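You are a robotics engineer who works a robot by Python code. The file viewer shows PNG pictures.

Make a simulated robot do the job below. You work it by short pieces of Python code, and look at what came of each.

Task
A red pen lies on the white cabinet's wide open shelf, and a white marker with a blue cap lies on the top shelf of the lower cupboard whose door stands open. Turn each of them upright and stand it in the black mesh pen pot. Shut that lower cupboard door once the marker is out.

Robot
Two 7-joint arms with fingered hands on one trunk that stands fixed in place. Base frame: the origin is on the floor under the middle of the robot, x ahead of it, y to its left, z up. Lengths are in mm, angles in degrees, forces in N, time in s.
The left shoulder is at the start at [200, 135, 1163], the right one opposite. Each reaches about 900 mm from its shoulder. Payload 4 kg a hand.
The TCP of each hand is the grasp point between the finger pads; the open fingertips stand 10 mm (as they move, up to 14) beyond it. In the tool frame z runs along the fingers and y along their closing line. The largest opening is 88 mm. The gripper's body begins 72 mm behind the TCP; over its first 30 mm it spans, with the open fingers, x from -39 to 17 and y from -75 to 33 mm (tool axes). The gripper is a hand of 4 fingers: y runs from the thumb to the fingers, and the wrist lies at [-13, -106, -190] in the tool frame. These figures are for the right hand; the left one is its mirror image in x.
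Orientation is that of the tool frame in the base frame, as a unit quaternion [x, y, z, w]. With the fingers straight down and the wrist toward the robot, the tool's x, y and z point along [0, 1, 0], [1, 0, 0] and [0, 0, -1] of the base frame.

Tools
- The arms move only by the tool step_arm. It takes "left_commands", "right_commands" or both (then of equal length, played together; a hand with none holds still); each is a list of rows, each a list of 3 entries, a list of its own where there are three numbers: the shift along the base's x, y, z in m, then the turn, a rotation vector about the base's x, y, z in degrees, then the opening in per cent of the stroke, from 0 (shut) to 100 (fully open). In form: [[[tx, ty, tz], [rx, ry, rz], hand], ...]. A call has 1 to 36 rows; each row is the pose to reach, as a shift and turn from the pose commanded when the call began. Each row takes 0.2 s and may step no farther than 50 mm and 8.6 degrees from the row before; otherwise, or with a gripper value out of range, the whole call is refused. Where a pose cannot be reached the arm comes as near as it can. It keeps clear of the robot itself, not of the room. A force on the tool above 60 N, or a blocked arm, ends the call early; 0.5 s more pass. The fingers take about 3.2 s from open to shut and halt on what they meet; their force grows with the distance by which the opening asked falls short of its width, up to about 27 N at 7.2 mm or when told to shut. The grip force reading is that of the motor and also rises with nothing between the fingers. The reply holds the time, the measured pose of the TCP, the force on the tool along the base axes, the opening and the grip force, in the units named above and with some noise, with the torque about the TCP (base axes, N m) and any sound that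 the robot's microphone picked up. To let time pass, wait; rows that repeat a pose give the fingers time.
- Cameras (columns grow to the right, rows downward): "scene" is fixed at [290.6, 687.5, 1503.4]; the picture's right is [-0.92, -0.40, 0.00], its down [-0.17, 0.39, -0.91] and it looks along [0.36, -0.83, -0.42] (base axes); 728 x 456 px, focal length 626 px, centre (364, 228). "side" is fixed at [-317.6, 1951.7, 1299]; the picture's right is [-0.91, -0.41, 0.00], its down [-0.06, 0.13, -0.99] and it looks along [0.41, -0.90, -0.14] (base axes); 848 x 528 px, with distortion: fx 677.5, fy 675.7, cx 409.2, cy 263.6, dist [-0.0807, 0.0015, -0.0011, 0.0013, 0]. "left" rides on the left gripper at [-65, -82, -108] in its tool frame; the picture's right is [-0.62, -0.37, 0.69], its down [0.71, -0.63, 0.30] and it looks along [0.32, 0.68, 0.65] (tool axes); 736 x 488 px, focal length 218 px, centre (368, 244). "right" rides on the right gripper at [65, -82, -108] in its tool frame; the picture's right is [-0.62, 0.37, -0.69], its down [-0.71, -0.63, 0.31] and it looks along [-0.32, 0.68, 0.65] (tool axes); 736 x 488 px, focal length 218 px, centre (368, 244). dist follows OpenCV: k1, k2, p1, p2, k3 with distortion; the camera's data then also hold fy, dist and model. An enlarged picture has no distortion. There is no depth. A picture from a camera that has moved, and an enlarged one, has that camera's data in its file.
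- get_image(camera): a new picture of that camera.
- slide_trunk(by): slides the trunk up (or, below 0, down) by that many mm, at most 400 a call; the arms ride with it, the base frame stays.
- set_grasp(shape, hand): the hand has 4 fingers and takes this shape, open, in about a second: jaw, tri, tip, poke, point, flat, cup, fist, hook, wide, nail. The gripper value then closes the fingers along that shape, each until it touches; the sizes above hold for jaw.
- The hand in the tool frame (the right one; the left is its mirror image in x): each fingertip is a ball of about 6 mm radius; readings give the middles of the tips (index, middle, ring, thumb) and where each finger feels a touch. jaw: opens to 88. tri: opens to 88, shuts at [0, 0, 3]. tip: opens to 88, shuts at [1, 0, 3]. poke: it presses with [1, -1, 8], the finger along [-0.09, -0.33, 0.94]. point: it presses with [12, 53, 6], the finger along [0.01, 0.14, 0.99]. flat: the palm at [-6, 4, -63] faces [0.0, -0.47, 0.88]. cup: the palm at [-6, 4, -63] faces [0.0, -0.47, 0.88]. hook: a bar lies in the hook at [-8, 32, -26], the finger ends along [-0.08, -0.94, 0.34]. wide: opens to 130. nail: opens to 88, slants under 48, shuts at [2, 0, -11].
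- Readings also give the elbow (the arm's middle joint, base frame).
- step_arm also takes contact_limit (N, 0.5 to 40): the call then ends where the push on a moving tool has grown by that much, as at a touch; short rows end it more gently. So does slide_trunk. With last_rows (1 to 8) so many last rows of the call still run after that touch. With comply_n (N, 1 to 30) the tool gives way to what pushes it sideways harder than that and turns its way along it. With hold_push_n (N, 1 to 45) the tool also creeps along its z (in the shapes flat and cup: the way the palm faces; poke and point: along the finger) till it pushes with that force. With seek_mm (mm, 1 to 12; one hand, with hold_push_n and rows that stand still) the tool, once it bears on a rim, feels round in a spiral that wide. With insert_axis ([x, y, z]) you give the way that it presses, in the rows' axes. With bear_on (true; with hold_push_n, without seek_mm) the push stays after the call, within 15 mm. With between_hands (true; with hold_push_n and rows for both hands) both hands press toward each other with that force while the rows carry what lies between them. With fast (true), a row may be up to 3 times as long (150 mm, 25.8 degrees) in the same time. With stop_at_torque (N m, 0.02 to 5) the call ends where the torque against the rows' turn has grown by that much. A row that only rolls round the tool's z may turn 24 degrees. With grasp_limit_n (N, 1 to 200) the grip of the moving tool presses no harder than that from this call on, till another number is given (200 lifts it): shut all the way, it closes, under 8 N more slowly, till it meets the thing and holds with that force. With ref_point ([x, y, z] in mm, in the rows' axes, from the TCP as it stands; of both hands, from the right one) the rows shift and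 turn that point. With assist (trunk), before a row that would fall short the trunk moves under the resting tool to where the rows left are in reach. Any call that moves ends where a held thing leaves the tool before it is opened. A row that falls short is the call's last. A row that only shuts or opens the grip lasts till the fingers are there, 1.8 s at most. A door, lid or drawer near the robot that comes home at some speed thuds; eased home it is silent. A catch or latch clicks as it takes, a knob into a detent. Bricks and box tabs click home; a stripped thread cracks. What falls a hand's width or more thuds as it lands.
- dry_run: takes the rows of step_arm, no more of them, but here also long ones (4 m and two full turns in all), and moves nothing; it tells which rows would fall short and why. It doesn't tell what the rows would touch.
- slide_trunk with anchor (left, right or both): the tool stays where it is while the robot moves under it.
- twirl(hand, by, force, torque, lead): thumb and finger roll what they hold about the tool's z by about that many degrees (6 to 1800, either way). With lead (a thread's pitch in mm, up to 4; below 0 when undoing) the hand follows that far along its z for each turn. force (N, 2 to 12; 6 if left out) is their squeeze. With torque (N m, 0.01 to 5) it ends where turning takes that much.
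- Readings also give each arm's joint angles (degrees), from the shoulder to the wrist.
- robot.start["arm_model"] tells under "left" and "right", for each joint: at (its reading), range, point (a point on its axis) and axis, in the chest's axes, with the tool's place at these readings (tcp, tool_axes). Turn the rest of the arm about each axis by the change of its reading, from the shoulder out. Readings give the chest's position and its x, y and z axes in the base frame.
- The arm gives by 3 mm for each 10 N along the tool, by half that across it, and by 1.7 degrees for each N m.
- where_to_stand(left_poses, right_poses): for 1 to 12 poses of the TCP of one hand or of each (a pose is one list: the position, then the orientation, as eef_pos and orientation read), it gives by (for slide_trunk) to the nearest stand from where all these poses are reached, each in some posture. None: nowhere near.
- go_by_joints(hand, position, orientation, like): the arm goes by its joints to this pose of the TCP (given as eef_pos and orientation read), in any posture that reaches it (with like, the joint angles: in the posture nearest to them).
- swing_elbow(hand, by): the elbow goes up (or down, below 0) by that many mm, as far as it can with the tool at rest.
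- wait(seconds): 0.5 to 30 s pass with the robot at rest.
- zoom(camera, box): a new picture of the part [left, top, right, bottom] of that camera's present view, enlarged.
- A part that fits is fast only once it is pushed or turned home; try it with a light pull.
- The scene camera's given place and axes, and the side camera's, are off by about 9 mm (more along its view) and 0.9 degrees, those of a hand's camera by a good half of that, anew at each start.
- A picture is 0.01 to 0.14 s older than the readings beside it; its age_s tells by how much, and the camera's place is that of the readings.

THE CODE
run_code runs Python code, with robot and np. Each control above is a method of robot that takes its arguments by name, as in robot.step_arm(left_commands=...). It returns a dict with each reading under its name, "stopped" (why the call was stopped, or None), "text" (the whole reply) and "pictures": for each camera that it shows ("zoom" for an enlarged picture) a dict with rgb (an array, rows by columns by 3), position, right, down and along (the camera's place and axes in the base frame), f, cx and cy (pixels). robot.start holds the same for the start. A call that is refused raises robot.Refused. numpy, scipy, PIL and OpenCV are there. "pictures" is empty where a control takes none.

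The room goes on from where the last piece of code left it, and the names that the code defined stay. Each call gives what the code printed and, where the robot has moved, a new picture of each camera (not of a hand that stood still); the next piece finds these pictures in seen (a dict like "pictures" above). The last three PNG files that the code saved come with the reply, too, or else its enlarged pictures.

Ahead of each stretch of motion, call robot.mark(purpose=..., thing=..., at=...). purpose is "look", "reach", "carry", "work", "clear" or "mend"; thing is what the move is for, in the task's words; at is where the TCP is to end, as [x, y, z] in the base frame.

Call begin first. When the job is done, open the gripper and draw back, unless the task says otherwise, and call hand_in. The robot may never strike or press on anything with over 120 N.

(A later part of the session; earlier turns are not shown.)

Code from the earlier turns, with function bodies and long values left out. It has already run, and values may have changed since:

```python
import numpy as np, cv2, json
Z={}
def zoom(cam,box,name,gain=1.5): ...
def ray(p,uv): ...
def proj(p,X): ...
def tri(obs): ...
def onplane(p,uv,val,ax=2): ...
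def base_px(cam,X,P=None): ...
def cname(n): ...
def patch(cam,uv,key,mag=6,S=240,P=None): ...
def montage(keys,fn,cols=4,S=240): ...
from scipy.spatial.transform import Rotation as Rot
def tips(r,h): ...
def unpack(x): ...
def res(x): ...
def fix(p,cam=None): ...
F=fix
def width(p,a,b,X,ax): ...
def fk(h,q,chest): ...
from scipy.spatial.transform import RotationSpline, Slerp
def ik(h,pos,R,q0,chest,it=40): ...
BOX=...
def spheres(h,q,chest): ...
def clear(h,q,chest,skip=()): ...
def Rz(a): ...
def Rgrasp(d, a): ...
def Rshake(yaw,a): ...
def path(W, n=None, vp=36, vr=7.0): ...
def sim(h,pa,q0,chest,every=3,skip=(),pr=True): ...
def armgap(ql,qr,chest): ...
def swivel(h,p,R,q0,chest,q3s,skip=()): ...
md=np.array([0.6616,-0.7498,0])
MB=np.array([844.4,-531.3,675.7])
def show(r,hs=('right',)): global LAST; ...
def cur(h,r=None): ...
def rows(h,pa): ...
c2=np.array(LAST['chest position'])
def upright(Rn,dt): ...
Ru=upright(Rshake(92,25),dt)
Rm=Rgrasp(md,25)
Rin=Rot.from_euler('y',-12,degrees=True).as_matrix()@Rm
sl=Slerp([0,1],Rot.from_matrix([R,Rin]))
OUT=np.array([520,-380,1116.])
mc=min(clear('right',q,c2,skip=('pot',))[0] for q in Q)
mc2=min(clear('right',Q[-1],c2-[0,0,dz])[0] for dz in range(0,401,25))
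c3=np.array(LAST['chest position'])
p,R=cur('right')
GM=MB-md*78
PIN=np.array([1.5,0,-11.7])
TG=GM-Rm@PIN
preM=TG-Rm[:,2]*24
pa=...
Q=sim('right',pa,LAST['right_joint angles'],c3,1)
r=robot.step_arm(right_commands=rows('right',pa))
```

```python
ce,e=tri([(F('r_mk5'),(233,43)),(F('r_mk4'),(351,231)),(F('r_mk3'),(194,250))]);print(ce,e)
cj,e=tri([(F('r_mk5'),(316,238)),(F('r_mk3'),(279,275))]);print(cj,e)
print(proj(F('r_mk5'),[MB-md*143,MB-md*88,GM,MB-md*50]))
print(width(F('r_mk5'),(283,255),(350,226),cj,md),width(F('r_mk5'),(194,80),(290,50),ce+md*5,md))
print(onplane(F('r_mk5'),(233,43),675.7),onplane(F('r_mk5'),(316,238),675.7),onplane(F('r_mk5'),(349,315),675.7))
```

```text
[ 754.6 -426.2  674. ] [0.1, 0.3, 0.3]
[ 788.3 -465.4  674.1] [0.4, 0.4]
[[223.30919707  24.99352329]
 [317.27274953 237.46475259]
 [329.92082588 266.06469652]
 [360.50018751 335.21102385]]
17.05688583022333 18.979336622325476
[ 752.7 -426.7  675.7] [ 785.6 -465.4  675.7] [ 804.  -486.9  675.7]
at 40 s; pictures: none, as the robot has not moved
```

```python
GM=np.array([788.0,-465.6,672.8])+md*11;TG=GM-Rm@PIN
pa=path([(*cur('right'),36),(TG,Rm,36)],vp=10)
robot.mark(purpose='reach',thing='white marker with a blue cap',at=TG.round().tolist())
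r=robot.step_arm(right_commands=rows('right',pa),contact_limit=3);show(r);T=tips(r,'right')[[0,3]];print(T,GM)
if np.linalg.norm(T.mean(0)-GM)<2.5 and T[:,2].mean()<674.6:
    r=robot.step_arm(right_commands=[[[0,0,0],[0,0,0],0]]*2,grasp_limit_n=7);show(r);print(tips(r,'right')[[0,3]])
zoom('right',[280,150,500,370],'r_mk6',2.4)
```

```text
stopped: None clock 41.8 chest [201.5, 1.0, 632.4]
right {'eef_pos': [799.3, -477.8, 662.8], 'orientation': [0.402, 0.89, -0.09, 0.198], 'contact_force': [0.8, 0.6, 1.1], 'wrist_torque': [0.02, -0.01, -0.02], 'gripper_width': 31.9, 'grip_force': 0.0, 'shape': 'nail', 'fingertips': [[1.6, 22.6, -11.4], [-7.4, -2.8, -40.3], [-21.3, -6.5, -46.3], [1.1, -22.5, -12.1]], 'touch': [[4.3, 19.2, -4.0], None, None, None], 'joint angles': [25.1, 45.4, -26.0, 58.2, 60.9, 61.7, -111.9], 'elbow': [446.0, -264.5, 861.6]}
{"right joints allow a turn about the tool's z of": [180.0, -20.0]}
[[ 812.11226604 -458.13871777  672.42080143]
 [ 778.37079744 -488.0630996   673.31224366]] [ 795.2776 -473.8478  672.8   ]
stopped: None clock 43.6 chest [201.5, 1.0, 632.4]
right {'eef_pos': [799.3, -477.8, 662.9], 'orientation': [0.402, 0.89, -0.09, 0.198], 'contact_force': [1.1, -0.3, 1.8], 'mean force': [0.56, 0.22, 1.81], 'wrist_torque': [0.06, 0.03, -0.01], 'gripper_width': 13.1, 'grip_force': 7.2, 'shape': 'nail', 'fingertips': [[2.7, 11.6, -11.3], [-7.5, -3.3, -46.3], [-20.9, -6.1, -50.9], [2.0, -14.2, -11.6]], 'touch': [[2.8, 7.3, -10.0], None, None, [2.2, -9.3, -12.8]], 'joint angles': [25.1, 45.4, -26.0, 58.2, 60.9, 61.7, -111.8], 'elbow': [446.0, -264.5, 861.6]}
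{"right joints allow a turn about the tool's z of": [180.0, -20.0]}
[[ 803.22669949 -464.69373751  671.97452008]
 [ 784.20046833 -482.12557262  672.56920704]]
r_mk6 {'position': array([ 667.9, -452.8,  734.5]), 'right': array([0.4544, 0.0417, 0.8899]), 'down': array([ 0.0378, -0.9989,  0.0275]), 'along': array([ 0.89  ,  0.0211, -0.4554]), 'f': 483.0, 'cx': 319.2, 'cy': 208.5, 'age_s': 0.021, 'rgb': (488, 736, 3)}
at 44 s; pictures: scene, right, side, r_mk6.png
```

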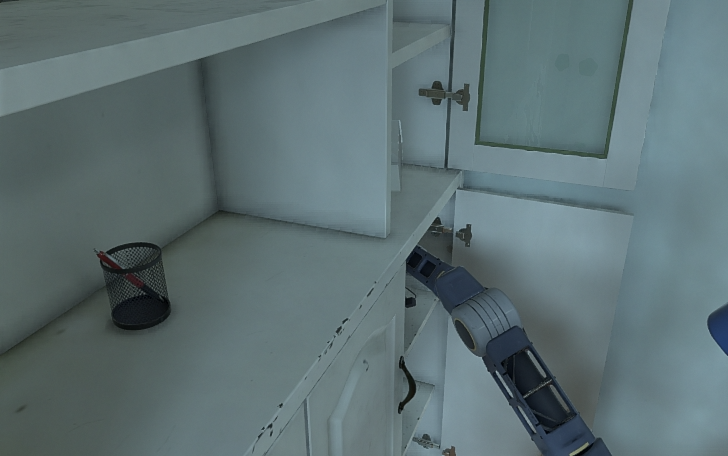

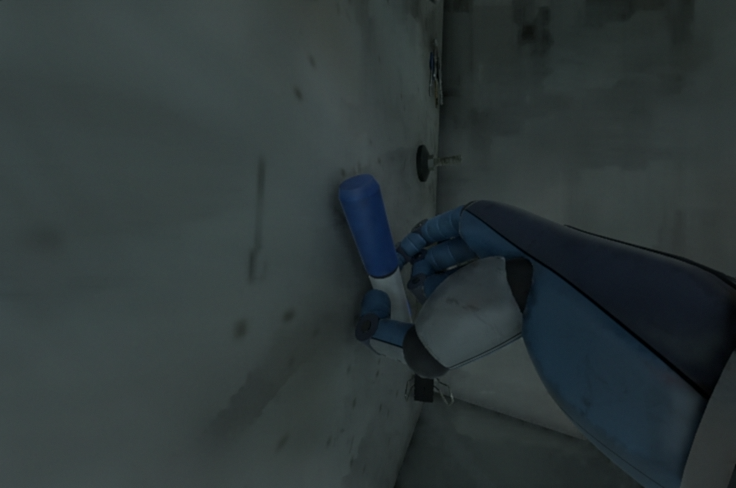

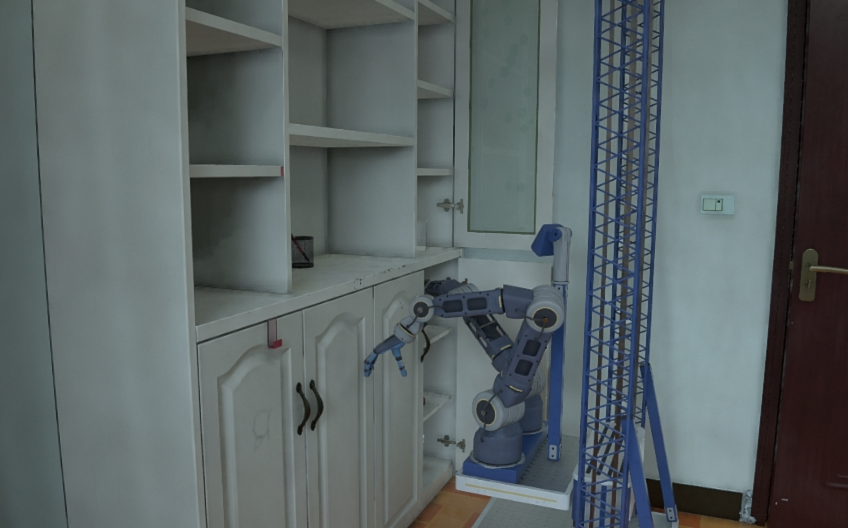

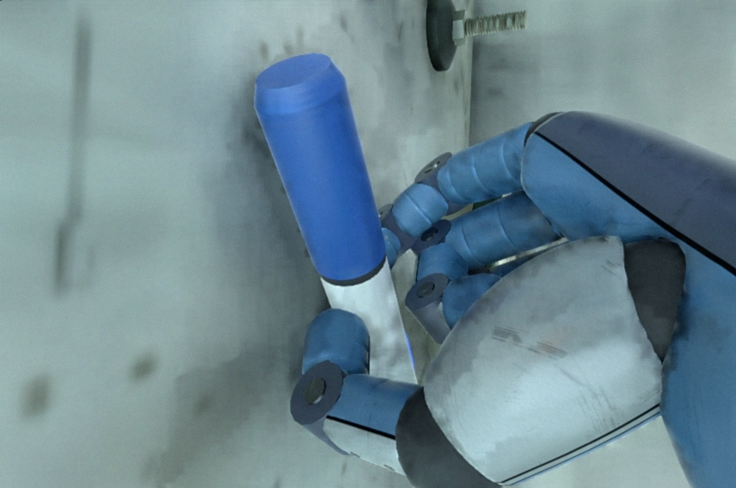

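```python
robot.mark(purpose='carry',thing='white marker with a blue cap',at=[799,-478,687])
r=robot.step_arm(right_commands=[[[0,0,0.008*i],[0,0,0],0] for i in range(1,4)]);show(r)
zoom('right',[280,150,500,370],'r_mk7',2.4)
```

```text
stopped: None clock 44.7 chest [201.5, 1.0, 632.4]
right {'eef_pos': [799.9, -478.5, 686.0], 'orientation': [0.402, 0.89, -0.091, 0.197], 'contact_force': [-0.3, 0.5, 0.8], 'wrist_torque': [-0.01, -0.03, -0.01], 'gripper_width': 12.5, 'grip_force': 3.2, 'shape': 'nail', 'fingertips': [[2.5, 11.6, -10.1], [-7.5, -3.3, -46.3], [-21.3, -4.7, -51.8], [2.0, -14.2, -11.6]], 'touch': [[2.9, 7.3, -10.5], None, None, [2.0, -9.1, -12.2]], 'joint angles': [25.4, 45.2, -26.5, 54.3, 59.4, 64.3, -108.4], 'elbow': [443.6, -271.9, 864.3]}
{"right joints allow a turn about the tool's z of": [170.0, -20.0]}
r_mk7 {'position': array([ 669.8, -453.4,  755.5]), 'right': array([0.4539, 0.0435, 0.89  ]), 'down': array([ 0.0396, -0.9988,  0.0286]), 'along': array([ 0.8902,  0.0223, -0.455 ]), 'f': 483.0, 'cx': 319.2, 'cy': 208.5, 'age_s': 0.043, 'rgb': (488, 736, 3)}
at 45 s; pictures: scene, right, side, r_mk7.png
```

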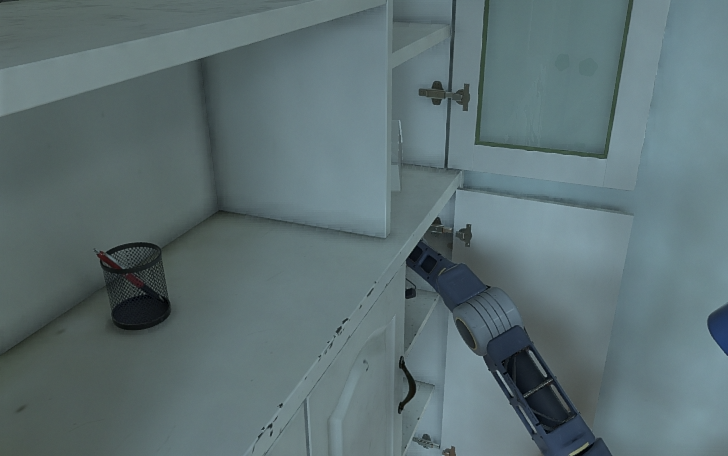

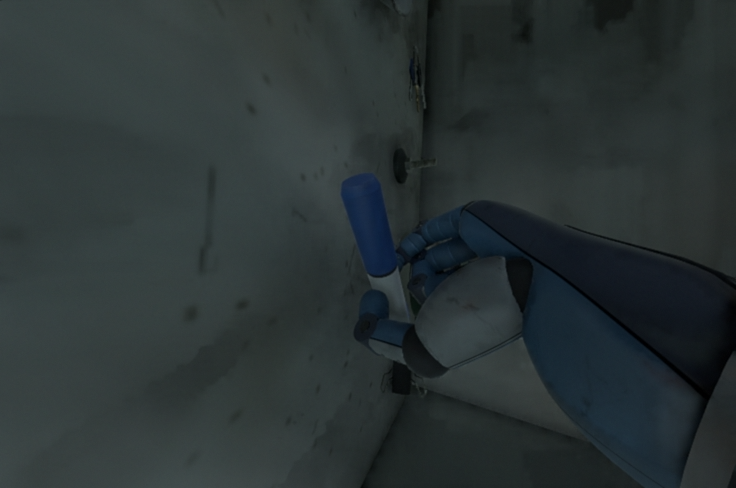

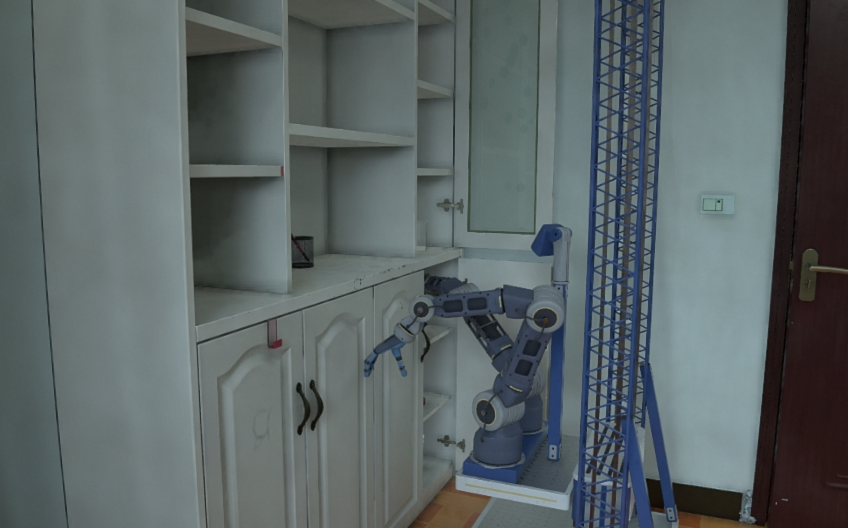

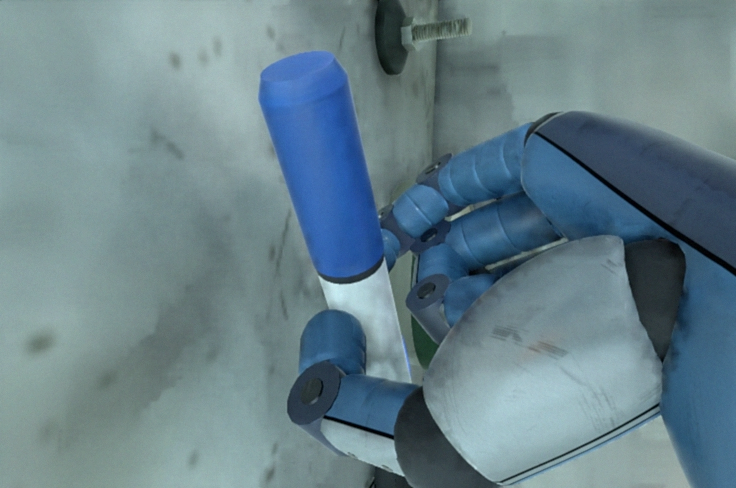

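```python
p,R=cur('right')
PINm=np.array([2.3,-1.0,-12.0]);dtm=np.array([-np.cos(np.radians(25.5)),0,np.sin(np.radians(25.5))])
Ry=lambda a:Rot.from_euler('y',a,degrees=True).as_matrix()
OUT2=np.array([505,-345,730.]);Ro=Slerp([0,1],Rot.from_matrix([Ry(-7)@Rm,Ru]))(0.15).as_matrix()
pa=path([(p,R,0),([765,-460,698],Ry(-2)@Rm,0),([680,-420,708],Ry(-7)@Rm,0),(OUT2,Ro,0)],vp=27)
Q=sim('right',pa,LAST['right_joint angles'],c3,2)
print([[(x+Rr@(PINm+dtm*k)).round().tolist() for k in(-65,78)] for x,Rr,g in pa[::3]+[pa[-1]]])
mc=min(clear('right',q,c3)[0] for q in Q);mc2=min(clear('right',Q[-1],c3+[0,0,dz])[0] for dz in range(0,401,25));print(mc,mc2)
assert mc[0]>22 and mc2[0]>35
robot.mark(purpose='carry',thing='white marker with a blue cap',at=OUT2.tolist())
r=robot.step_arm(right_commands=rows('right',pa));show(r)
zoom('right',[280,150,500,370],'r_mk7',2.0)
zoom('scene',[400,280,560,390],'sc_b',1.7)
if r['stopped'] is None and r['right_gripper_width']>10:
    robot.mark(purpose='carry',thing='white marker with a blue cap',at=(OUT2+[0,0,400]).tolist())
    r=robot.slide_trunk(by=400);show(r)
    zoom('right',[280,150,500,370],'r_mk8',2.0)
```

```text
0 [ 793. -475.  689.] [  25.   44.  -26.   57.   60.   64. -110.] err 0.2 elb [ 440. -264.  871.] [(37, 'counter', 'fore'), (53, 'lshelf', 'palm')]
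2 [ 757. -456.  699.] [  24.   35.  -26.   72.   61.   59. -117.] err 0.0 elb [ 406. -241.  911.] [(31, 'counter', 'fore'), (64, 'lshelf', 'palm')]
4 [ 712. -434.  705.] [  23.   25.  -25.   88.   64.   55. -127.] err 0.0 elb [ 362. -219.  946.] [(48, 'counter', 'wrist'), (69, 'lshelf', 'palm')]
6 [ 666. -414.  710.] [  23.   17.  -25.   99.   66.   53. -132.] err 0.0 elb [ 319. -201.  968.] [(72, 'counter', 'wrist'), (75, 'lshelf', 'palm')]
8 [ 620. -393.  715.] [  23.   10.  -26.  107.   64.   54. -131.] err 0.0 elb [ 281. -186.  982.] [(82, 'cdoors', 'palm'), (82, 'lshelf', 'palm')]
10 [ 574. -374.  721.] [  23.    4.  -27.  113.   59.   56. -127.] err 0.0 elb [ 244. -171.  991.] [(69, 'cdoors', 'palm'), (81, 'handle', 'palm')]
12 [ 528. -354.  727.] [  24.   -2.  -28.  117.   54.   60. -121.] err 0.0 elb [ 208. -156.  994.] [(71, 'handle', 'palm'), (77, 'cdoors', 'palm')]
14 [ 505. -345.  730.] [  25.   -6.  -29.  119.   51.   61. -119.] err 0.1 elb [ 189. -148.  995.] [(73, 'handle', 'palm'), (87, 'cdoors', 'palm')]
[[[745.0, -421.0, 699.0], [839.0, -529.0, 698.0]], [[685.0, -392.0, 709.0], [780.0, -499.0, 715.0]], [[617.0, -360.0, 714.0], [711.0, -468.0, 724.0]], [[550.0, -330.0, 729.0], [641.0, -439.0, 727.0]], [[483.0, -301.0, 746.0], [570.0, -412.0, 727.0]], [[460.0, -292.0, 752.0], [547.0, -403.0, 727.0]]]
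(31, 'counter', 'fore') (58, 'counter', 'palm')
stopped: None clock 48.3 chest [201.2, 1.1, 632.8]
right {'eef_pos': [505.1, -345.4, 730.7], 'orientation': [0.458, 0.876, 0.011, 0.155], 'contact_force': [-0.3, 0.0, 0.2], 'wrist_torque': [-0.02, 0.01, 0.03], 'gripper_width': 13.1, 'grip_force': 3.0, 'shape': 'nail', 'fingertips': [[1.9, 11.1, -11.3], [-7.2, -3.2, -45.2], [-21.3, -4.7, -51.8], [2.0, -14.2, -11.6]], 'touch': [[1.9, 7.7, -11.9], None, None, [2.2, -9.8, -11.8]], 'joint angles': [23.9, -6.1, -29.8, 119.5, 51.1, 61.1, -118.1], 'elbow': [186.1, -151.0, 996.7]}
{"right joints allow a turn about the tool's z of": [180.0, -90.0]}
r_mk7 {'position': array([ 373.9, -324.7,  803.3]), 'right': array([ 0.4303, -0.2019,  0.8798]), 'down': array([-0.0347, -0.9777, -0.2073]), 'along': array([ 0.9021,  0.0586, -0.4277]), 'f': 483.0, 'cx': 319.2, 'cy': 208.5, 'age_s': 0.019, 'rgb': (488, 736, 3)}
sc_b {'position': array([ 290.6,  687.5, 1503.4]), 'right': array([-0.9178, -0.397 ,  0.    ]), 'down': array([-0.1682,  0.3888, -0.9058]), 'along': array([ 0.3596, -0.8314, -0.4236]), 'f': 2596.8, 'cx': -116.9, 'cy': -215.6, 'age_s': 0.035, 'rgb': (456, 728, 3)}
stopped: None clock 53.7 chest [199.7, -0.6, 1030.6]
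right {'eef_pos': [505.7, -345.3, 1130.2], 'orientation': [0.458, 0.876, 0.011, 0.155], 'contact_force': [0.2, -0.6, -0.4], 'wrist_torque': [0.0, 0.0, 0.01], 'gripper_width': 13.1, 'grip_force': 3.2, 'shape': 'nail', 'fingertips': [[1.9, 11.1, -11.3], [-7.2, -3.2, -45.2], [-21.3, -4.7, -51.8], [2.0, -14.2, -11.6]], 'touch': [[1.8, 7.4, -12.1], None, None, [2.2, -9.2, -12.2]], 'joint angles': [22.3, -6.3, -31.4, 119.4, 50.8, 61.1, -118.0], 'elbow': [185.9, -151.4, 1393.4]}
r_mk8 {'position': array([ 375.8, -325.5, 1201.2]), 'right': array([ 0.4299, -0.1993,  0.8806]), 'down': array([-0.0354, -0.9783, -0.2041]), 'along': array([ 0.9022,  0.0566, -0.4276]), 'f': 483.0, 'cx': 319.2, 'cy': 208.5, 'age_s': 0.036, 'rgb': (488, 736, 3)}
at 54 s; pictures: scene, right, left, side, r_mk7.png, sc_b.png, r_mk8.png
```

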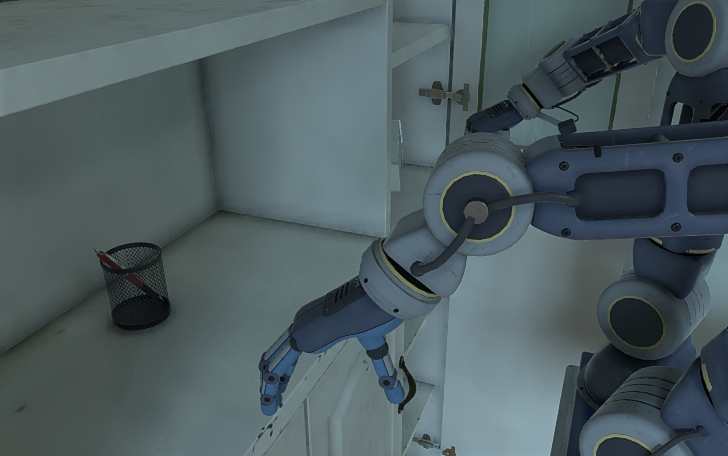

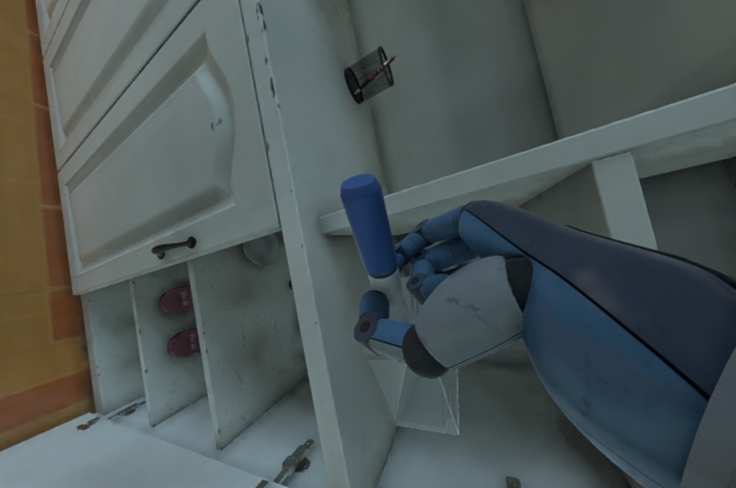

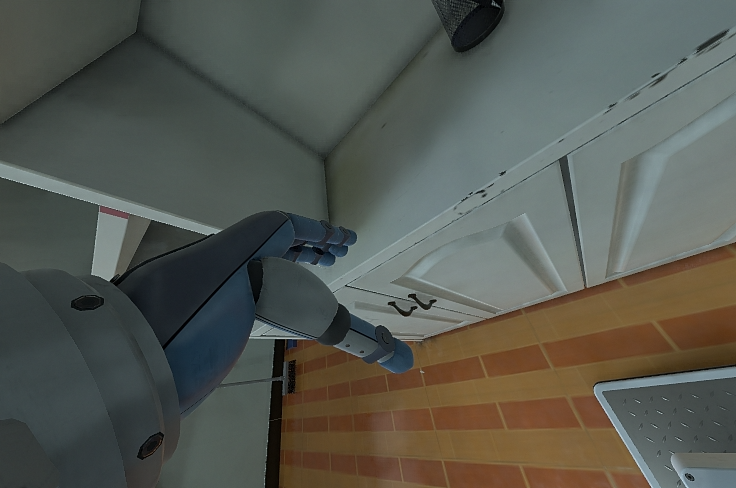

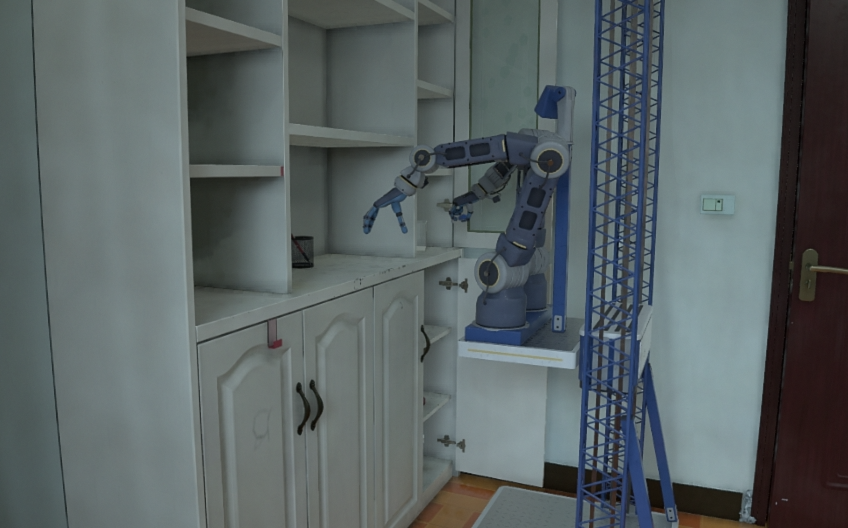

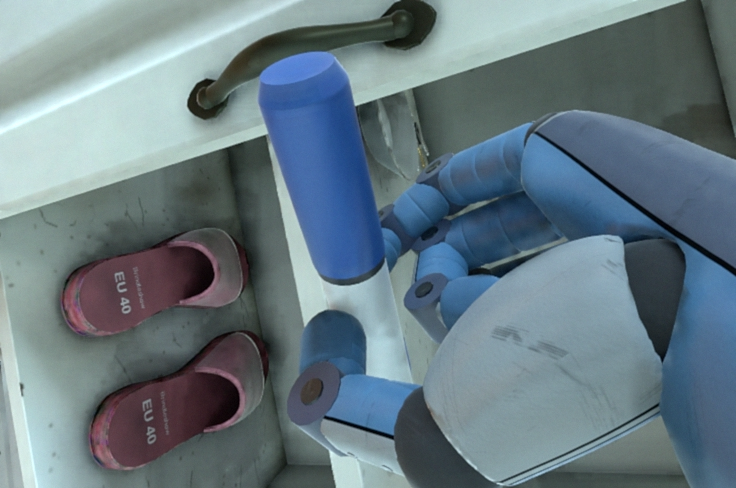

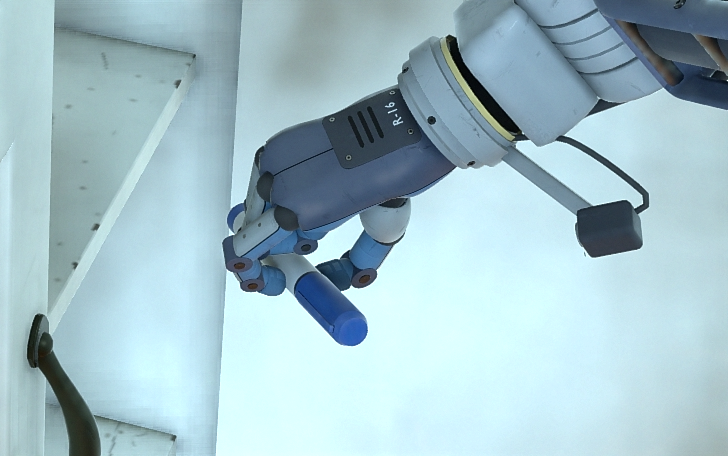

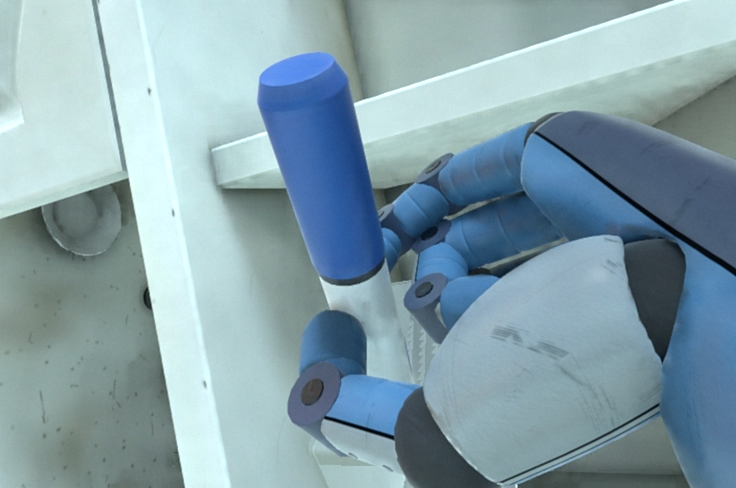

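```python
pp=np.array([505.1,-345.4,730.7]);RR=Rot.from_quat([0.458,0.876,0.011,0.155]).as_matrix()
ce,e=tri([(F('r_mk7'),(298,68)),(F('sc_b'),(352,332))]);ct=RR.T@(ce-pp);print(ct,e)
dtm=PINm-ct;print(np.linalg.norm(dtm));dtm/=np.linalg.norm(dtm);butt=ct+dtm*140;print(dtm,butt,proj(F('sc_b'),pp+RR@butt))
p,R=cur('right');c2=np.array(LAST['chest position'])
Ru2=upright(Rshake(92,25),dtm)
SPOT=np.array([863.5,108.])
top=np.r_[SPOT,1099+18]-Ru2@butt;print(top)
sl=Slerp([0,1],Rot.from_matrix([R,Ru2]))
pa=path([(p,R,0),([545,-150,1150],sl(.3).as_matrix(),0),([690,35,1180],sl(.72).as_matrix(),0),(top+[-60,-15,3],sl(.95).as_matrix(),0),(top,Ru2,0)],vp=30,vr=6)
Q=sim('right',pa,LAST['right_joint angles'],c2,3)
print([(x+Rr@butt).round().tolist() for x,Rr,g in pa[::2]])
mc=min(clear('right',q,c2)[0] for q in Q);ag=min(armgap(LAST['left_joint angles'],b,c2) for b in Q);print(mc,ag)
t=robot.dry_run(right_commands=rows('right',pa))['text'];print(t)
assert mc[0]>35 and ag>60 and t.startswith('every row')
robot.mark(purpose='carry',thing='white marker with a blue cap',at=top.round().tolist())
r=robot.step_arm(right_commands=rows('right',pa));show(r)
zoom('scene',[40,130,260,340],'sc_a',1.9)
zoom('right',[290,150,560,470],'r_a',2.2)
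zoom('side',[260,170,402,280],'sd_a',1.9)
```

```text
[ 58.81116564   1.80051674 -42.62422944] [0.9, 0.9]
64.33660050810805
[-0.87836729 -0.04352914  0.47600012] [-64.1602554   -4.29356253  24.0157871 ] [244.94857695 224.93140845]
[ 864.49270728  117.49674483 1184.97468244]
0 [ 506. -336. 1131.] [  22.   -7.  -30.  120.   50.   60. -116.] err 0.1 elb [ 181. -148. 1393.] [(105, 'rsec', 'palm'), (107, 'divider', 'palm')]
3 [ 515. -259. 1138.] [ 19. -13. -22. 124.  49.  56. -98.] err 0.0 elb [ 150. -134. 1390.] [(86, 'divider', 'palm'), (95, 'rsec', 'palm')]
6 [ 537. -176. 1147.] [ 15. -15. -12. 125.  51.  52. -80.] err 0.0 elb [ 142. -128. 1389.] [(85, 'divider', 'palm'), (107, 'rsec', 'palm')]
9 [ 570.  -97. 1158.] [ 11. -12.  -4. 123.  56.  48. -64.] err 0.0 elb [ 161. -130. 1391.] [(107, 'divider', 'wrist'), (127, 'rsec', 'wrist')]
12 [ 623.  -29. 1170.] [  7.  -4.   2. 116.  62.  43. -52.] err 0.0 elb [ 210. -135. 1393.] [(101, 'ushelf', 'wrist'), (102, 'divider', 'wrist')]
15 [ 685.   31. 1179.] [  4.   6.   6. 106.  68.  40. -42.] err 0.0 elb [ 275. -136. 1385.] [(67, 'ushelf', 'wrist'), (96, 'divider', 'wrist')]
18 [ 756.   80. 1186.] [  1.  18.   8.  93.  73.  38. -32.] err 0.0 elb [ 347. -131. 1362.] [(61, 'ushelf', 'fore'), (108, 'pot', 'palm')]
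21 [ 836.  112. 1187.] [ -3.  32.   8.  74.  71.  38. -20.] err 0.0 elb [ 421. -119. 1317.] [(58, 'ushelf', 'fore'), (81, 'pot', 'palm')]
23 [ 864.  117. 1185.] [ -4.  38.   6.  66.  69.  40. -15.] err 0.0 elb [ 446. -113. 1295.] [(66, 'ushelf', 'fore'), (77, 'back', 'palm')]
[[543.0, -393.0, 1123.0], [545.0, -345.0, 1121.0], [554.0, -288.0, 1119.0], [566.0, -230.0, 1118.0], [583.0, -174.0, 1117.0], [609.0, -121.0, 1118.0], [641.0, -71.0, 1119.0], [677.0, -25.0, 1120.0], [716.0, 21.0, 1120.0], [760.0, 60.0, 1121.0], [809.0, 90.0, 1121.0], [854.0, 106.0, 1118.0]]
(58, 'ushelf', 'fore') 149.918350742676
every row is in reach
right fingertips at the last pose, as now bent (base frame): [[874.0, 110.0, 1192.0], [861.0, 75.0, 1200.0], [860.0, 62.0, 1191.0], [850.0, 108.0, 1191.0]]
stopped: None clock 59.0 chest [200.1, -0.4, 1030.6]
right {'eef_pos': [863.8, 120.2, 1184.8], 'orientation': [0.59, 0.625, 0.37, -0.353], 'contact_force': [0.0, 1.1, 0.1], 'wrist_torque': [0.01, 0.02, 0.02], 'gripper_width': 13.2, 'grip_force': 3.6, 'shape': 'nail', 'fingertips': [[1.9, 11.1, -11.3], [-7.2, -3.2, -45.2], [-21.3, -4.7, -51.8], [2.0, -15.5, -11.2]], 'touch': [[2.4, 6.9, -11.1], None, None, [1.7, -9.9, -12.6]], 'joint angles': [-4.5, 36.7, 6.3, 67.0, 69.9, 38.8, -16.2], 'elbow': [445.6, -112.4, 1298.0]}
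{"right joints allow a turn about the tool's z of": [50.0, -80.0]}
sc_a {'position': array([ 290.6,  687.5, 1503.4]), 'right': array([-0.9178, -0.397 ,  0.    ]), 'down': array([-0.1682,  0.3888, -0.9058]), 'along': array([ 0.3596, -0.8314, -0.4236]), 'f': 1360.2, 'cx': 790.4, 'cy': 212.8, 'age_s': 0.016, 'rgb': (456, 728, 3)}
r_a {'position': array([ 778.9,   54.1, 1289.3]), 'right': array([ 0.4052, -0.8922, -0.1992]), 'down': array([-0.592 , -0.0901, -0.801 ]), 'along': array([ 0.6967,  0.4424, -0.5647]), 'f': 332.1, 'cx': 281.1, 'cy': 143.4, 'age_s': 0.032, 'rgb': (488, 736, 3)}
sd_a {'position': array([-317.6, 1951.7, 1299. ]), 'right': array([-0.911 , -0.4125,  0.    ]), 'down': array([-0.0567,  0.1252, -0.9905]), 'along': array([ 0.4086, -0.9023, -0.1375]), 'f': 3217.7, 'cx': 797.6, 'cy': 448.2, 'age_s': 0.019, 'rgb': (527, 848, 3)}
at 59 s; pictures: scene, right, side, sc_a.png, r_a.png, sd_a.png
```

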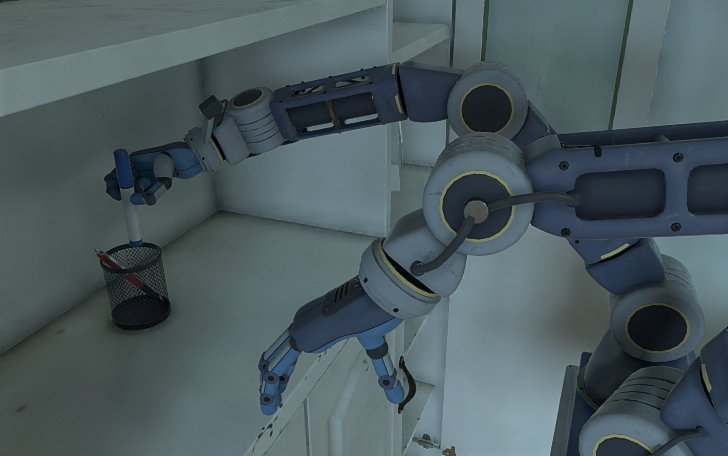

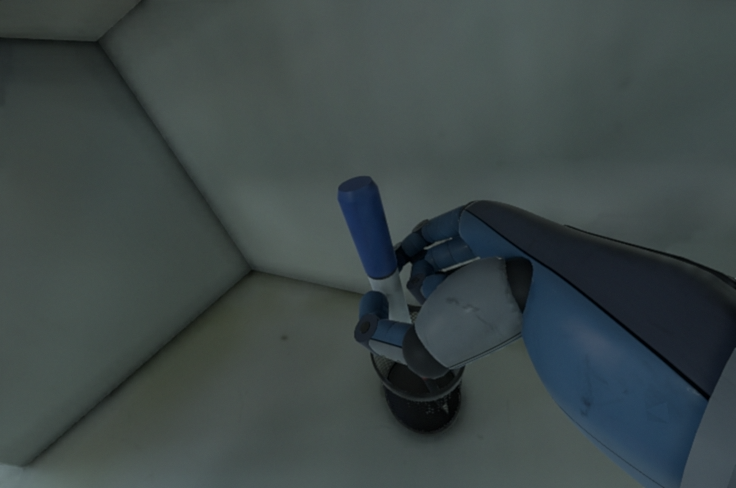

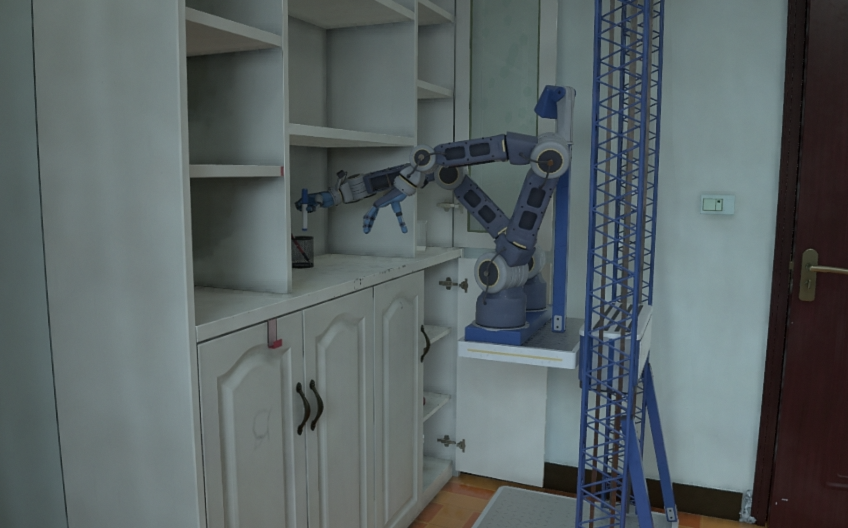

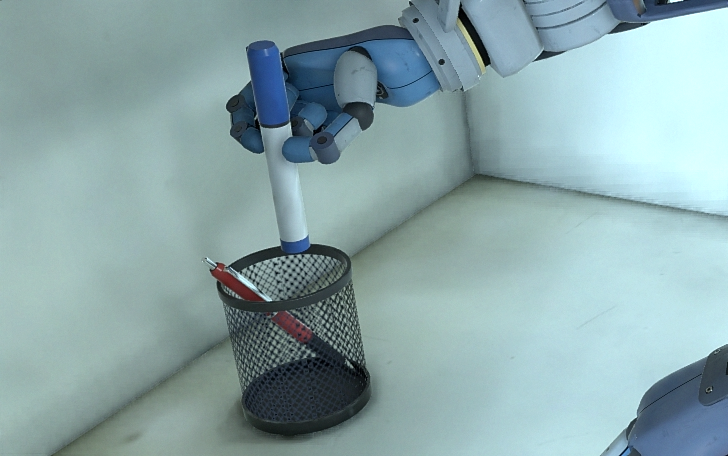

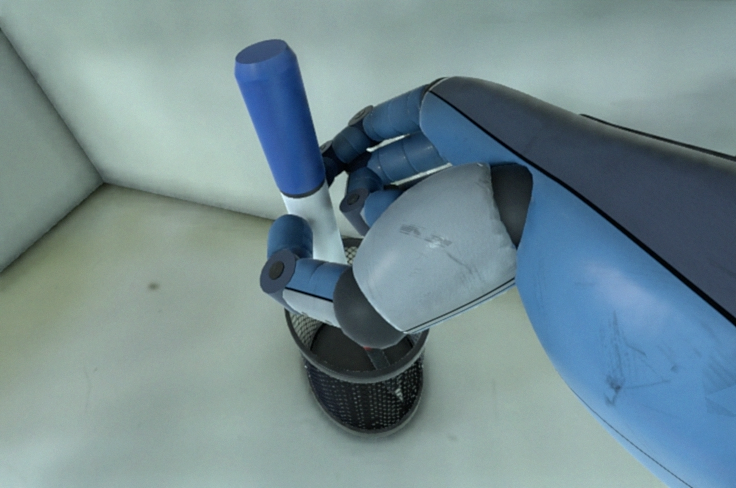

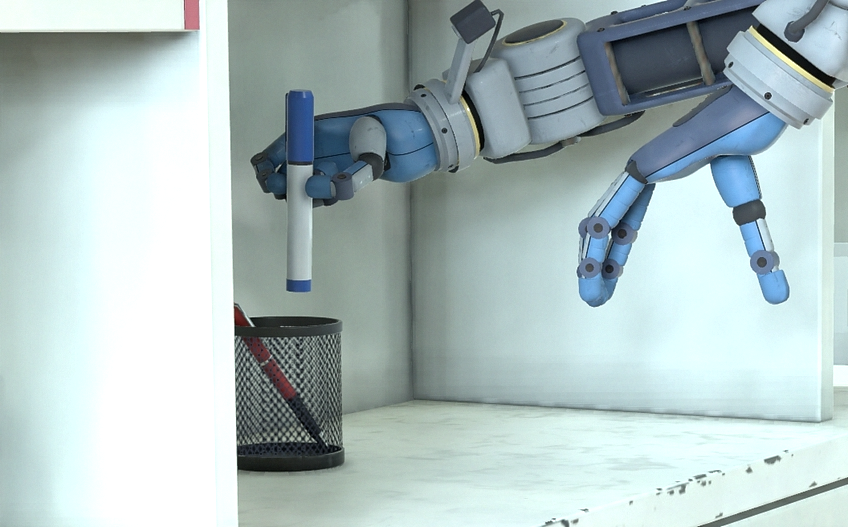

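```python
print(tri([(F('sc_a'),(296,247)),(F('sd_a'),(299,291))]))
p,R=cur('right');pin=p+R@PINm;print(pin)
R2=Rot.from_euler('x',-5,degrees=True).as_matrix()@R
end=np.array([863.5,111,1117])-R2@PINm
pa=path([(p,R,0),(end,R2,0)],vp=10,vr=3)
robot.mark(purpose='carry',thing='white marker with a blue cap',at=end.round().tolist())
r=robot.step_arm(right_commands=rows('right',pa),contact_limit=3);show(r)
zoom('scene',[50,190,230,340],'sc_a',1.9)
zoom('side',[260,190,402,280],'sd_a',1.9)
```

```text
(array([ 866.1,  105.9, 1120.9]), [0.1, 0.1])
[ 862.73125329  110.71894857 1192.49788569]
stopped: None clock 62.5 chest [200.2, -0.4, 1030.5]
right {'eef_pos': [865.5, 118.6, 1108.1], 'orientation': [0.604, 0.64, 0.343, -0.33], 'contact_force': [-1.2, 0.3, -1.0], 'wrist_torque': [0.0, -0.02, 0.01], 'gripper_width': 13.2, 'grip_force': 3.1, 'shape': 'nail', 'fingertips': [[1.9, 11.1, -11.3], [-7.2, -3.2, -45.2], [-21.3, -4.7, -51.8], [2.0, -15.5, -11.2]], 'touch': [[2.0, 7.4, -10.1], None, None, [1.6, -9.8, -12.0]], 'joint angles': [-3.1, 39.6, 9.3, 73.3, 73.1, 33.5, -28.0], 'elbow': [455.3, -116.6, 1284.7]}
{"right joints allow a turn about the tool's z of": [70.0, -80.0]}
sc_a {'position': array([ 290.6,  687.5, 1503.4]), 'right': array([-0.9178, -0.397 ,  0.    ]), 'down': array([-0.1682,  0.3888, -0.9058]), 'along': array([ 0.3596, -0.8314, -0.4236]), 'f': 1904.3, 'cx': 1045.0, 'cy': 115.5, 'age_s': 0.028, 'rgb': (456, 728, 3)}
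sd_a {'position': array([-317.6, 1951.7, 1299. ]), 'right': array([-0.911 , -0.4125,  0.    ]), 'down': array([-0.0567,  0.1252, -0.9905]), 'along': array([ 0.4086, -0.9023, -0.1375]), 'f': 3935.5, 'cx': 880.7, 'cy': 430.6, 'age_s': 0.032, 'rgb': (527, 848, 3)}
at 62 s; pictures: scene, right, side, sc_a.png, sd_a.png
```

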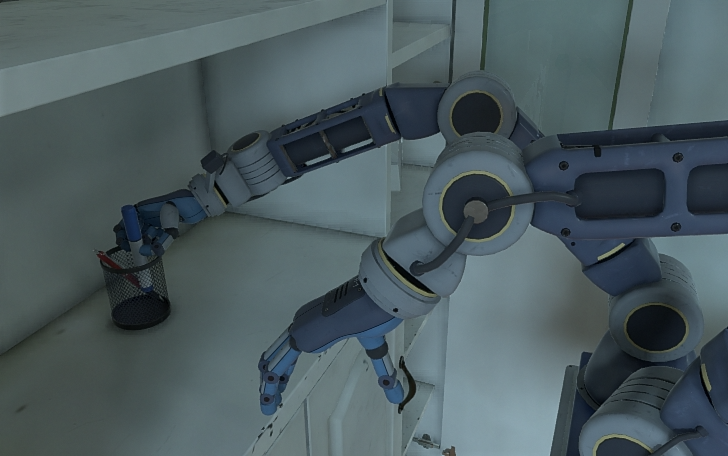

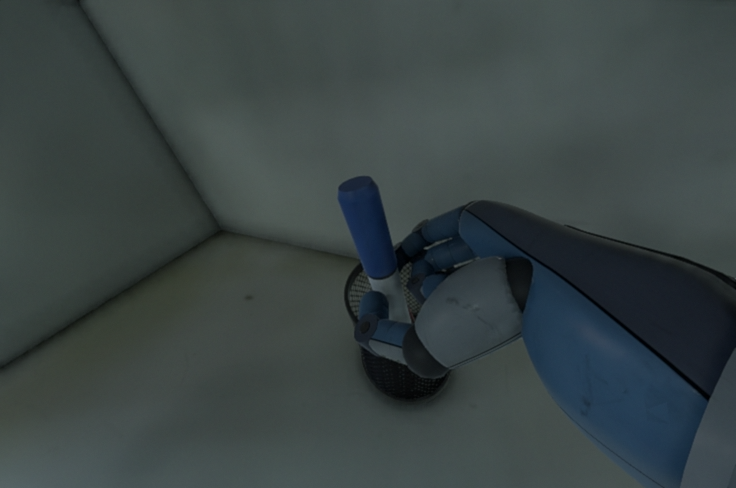

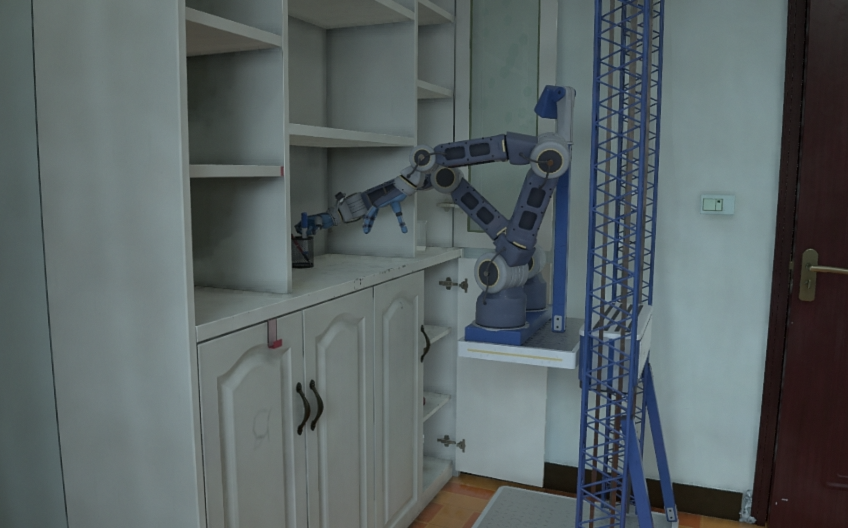

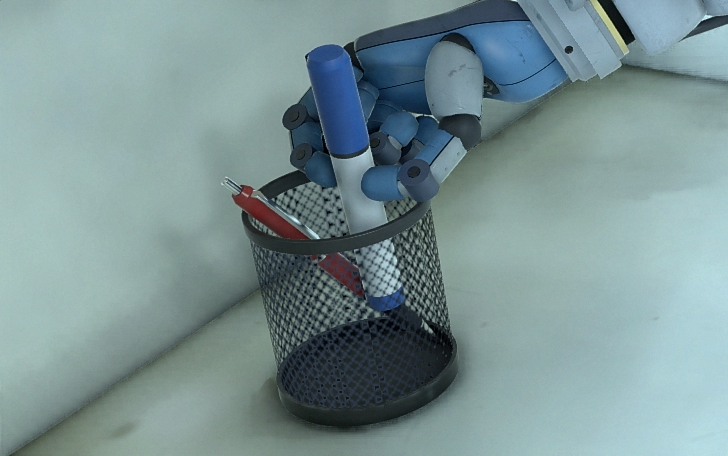

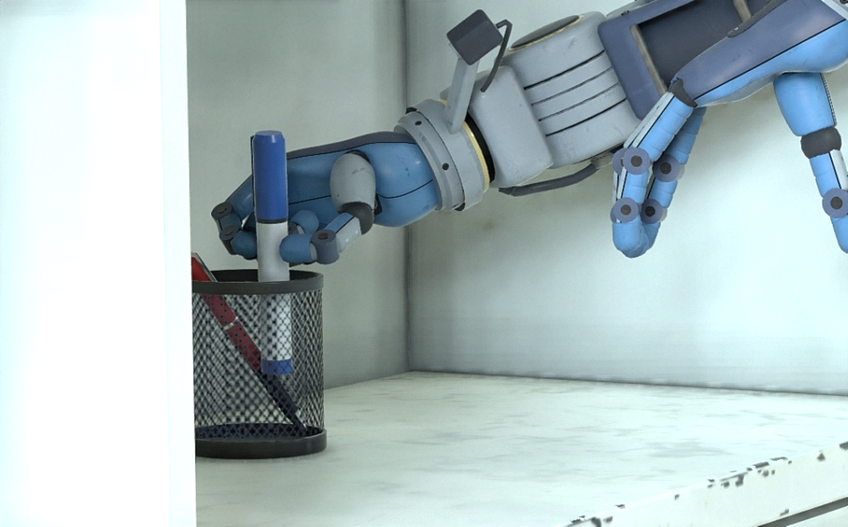

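```python
robot.mark(purpose='clear',thing='white marker with a blue cap',at=cur('right')[0].round().tolist())
r=robot.step_arm(right_commands=[[[0,0,0],[0,0,0],40]]);show(r)
zoom('scene',[50,190,230,340],'sc_a',1.9)
zoom('right',[290,220,500,440],'r_a',2.2)
zoom('side',[260,190,402,280],'sd_a',1.9)
```

```text
stopped: None clock 63.8 chest [200.1, -0.4, 1030.6]
right {'eef_pos': [865.6, 119.1, 1109.2], 'orientation': [0.604, 0.64, 0.344, -0.328], 'contact_force': [-0.3, -0.1, 0.6], 'mean force': [0.1, -0.18, -0.08], 'wrist_torque': [-0.02, 0.0, -0.03], 'gripper_width': 35.3, 'grip_force': 0.0, 'shape': 'nail', 'fingertips': [[1.0, 23.1, -10.7], [-7.4, -3.2, -40.0], [-20.5, -5.7, -47.3], [1.7, -24.0, -11.9]], 'joint angles': [-3.1, 39.6, 9.3, 73.3, 73.1, 33.5, -28.0], 'elbow': [454.3, -117.0, 1287.3]}
{"right joints allow a turn about the tool's z of": [70.0, -80.0]}
sc_a {'position': array([ 290.6,  687.5, 1503.4]), 'right': array([-0.9178, -0.397 ,  0.    ]), 'down': array([-0.1682,  0.3888, -0.9058]), 'along': array([ 0.3596, -0.8314, -0.4236]), 'f': 1904.3, 'cx': 1045.0, 'cy': 115.5, 'age_s': 0.018, 'rgb': (456, 728, 3)}
r_a {'position': array([ 780.2,   60.4, 1218.5]), 'right': array([ 0.4067, -0.9054, -0.1222]), 'down': array([-0.5913, -0.1589, -0.7907]), 'along': array([ 0.6964,  0.3939, -0.6   ]), 'f': 483.0, 'cx': 308.1, 'cy': 53.2, 'age_s': 0.034, 'rgb': (488, 736, 3)}
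sd_a {'position': array([-317.6, 1951.7, 1299. ]), 'right': array([-0.911 , -0.4125,  0.    ]), 'down': array([-0.0567,  0.1252, -0.9905]), 'along': array([ 0.4086, -0.9023, -0.1375]), 'f': 3935.5, 'cx': 880.7, 'cy': 430.6, 'age_s': 0.021, 'rgb': (527, 848, 3)}
at 64 s; pictures: scene, right, side, sc_a.png, r_a.png, sd_a.png
```

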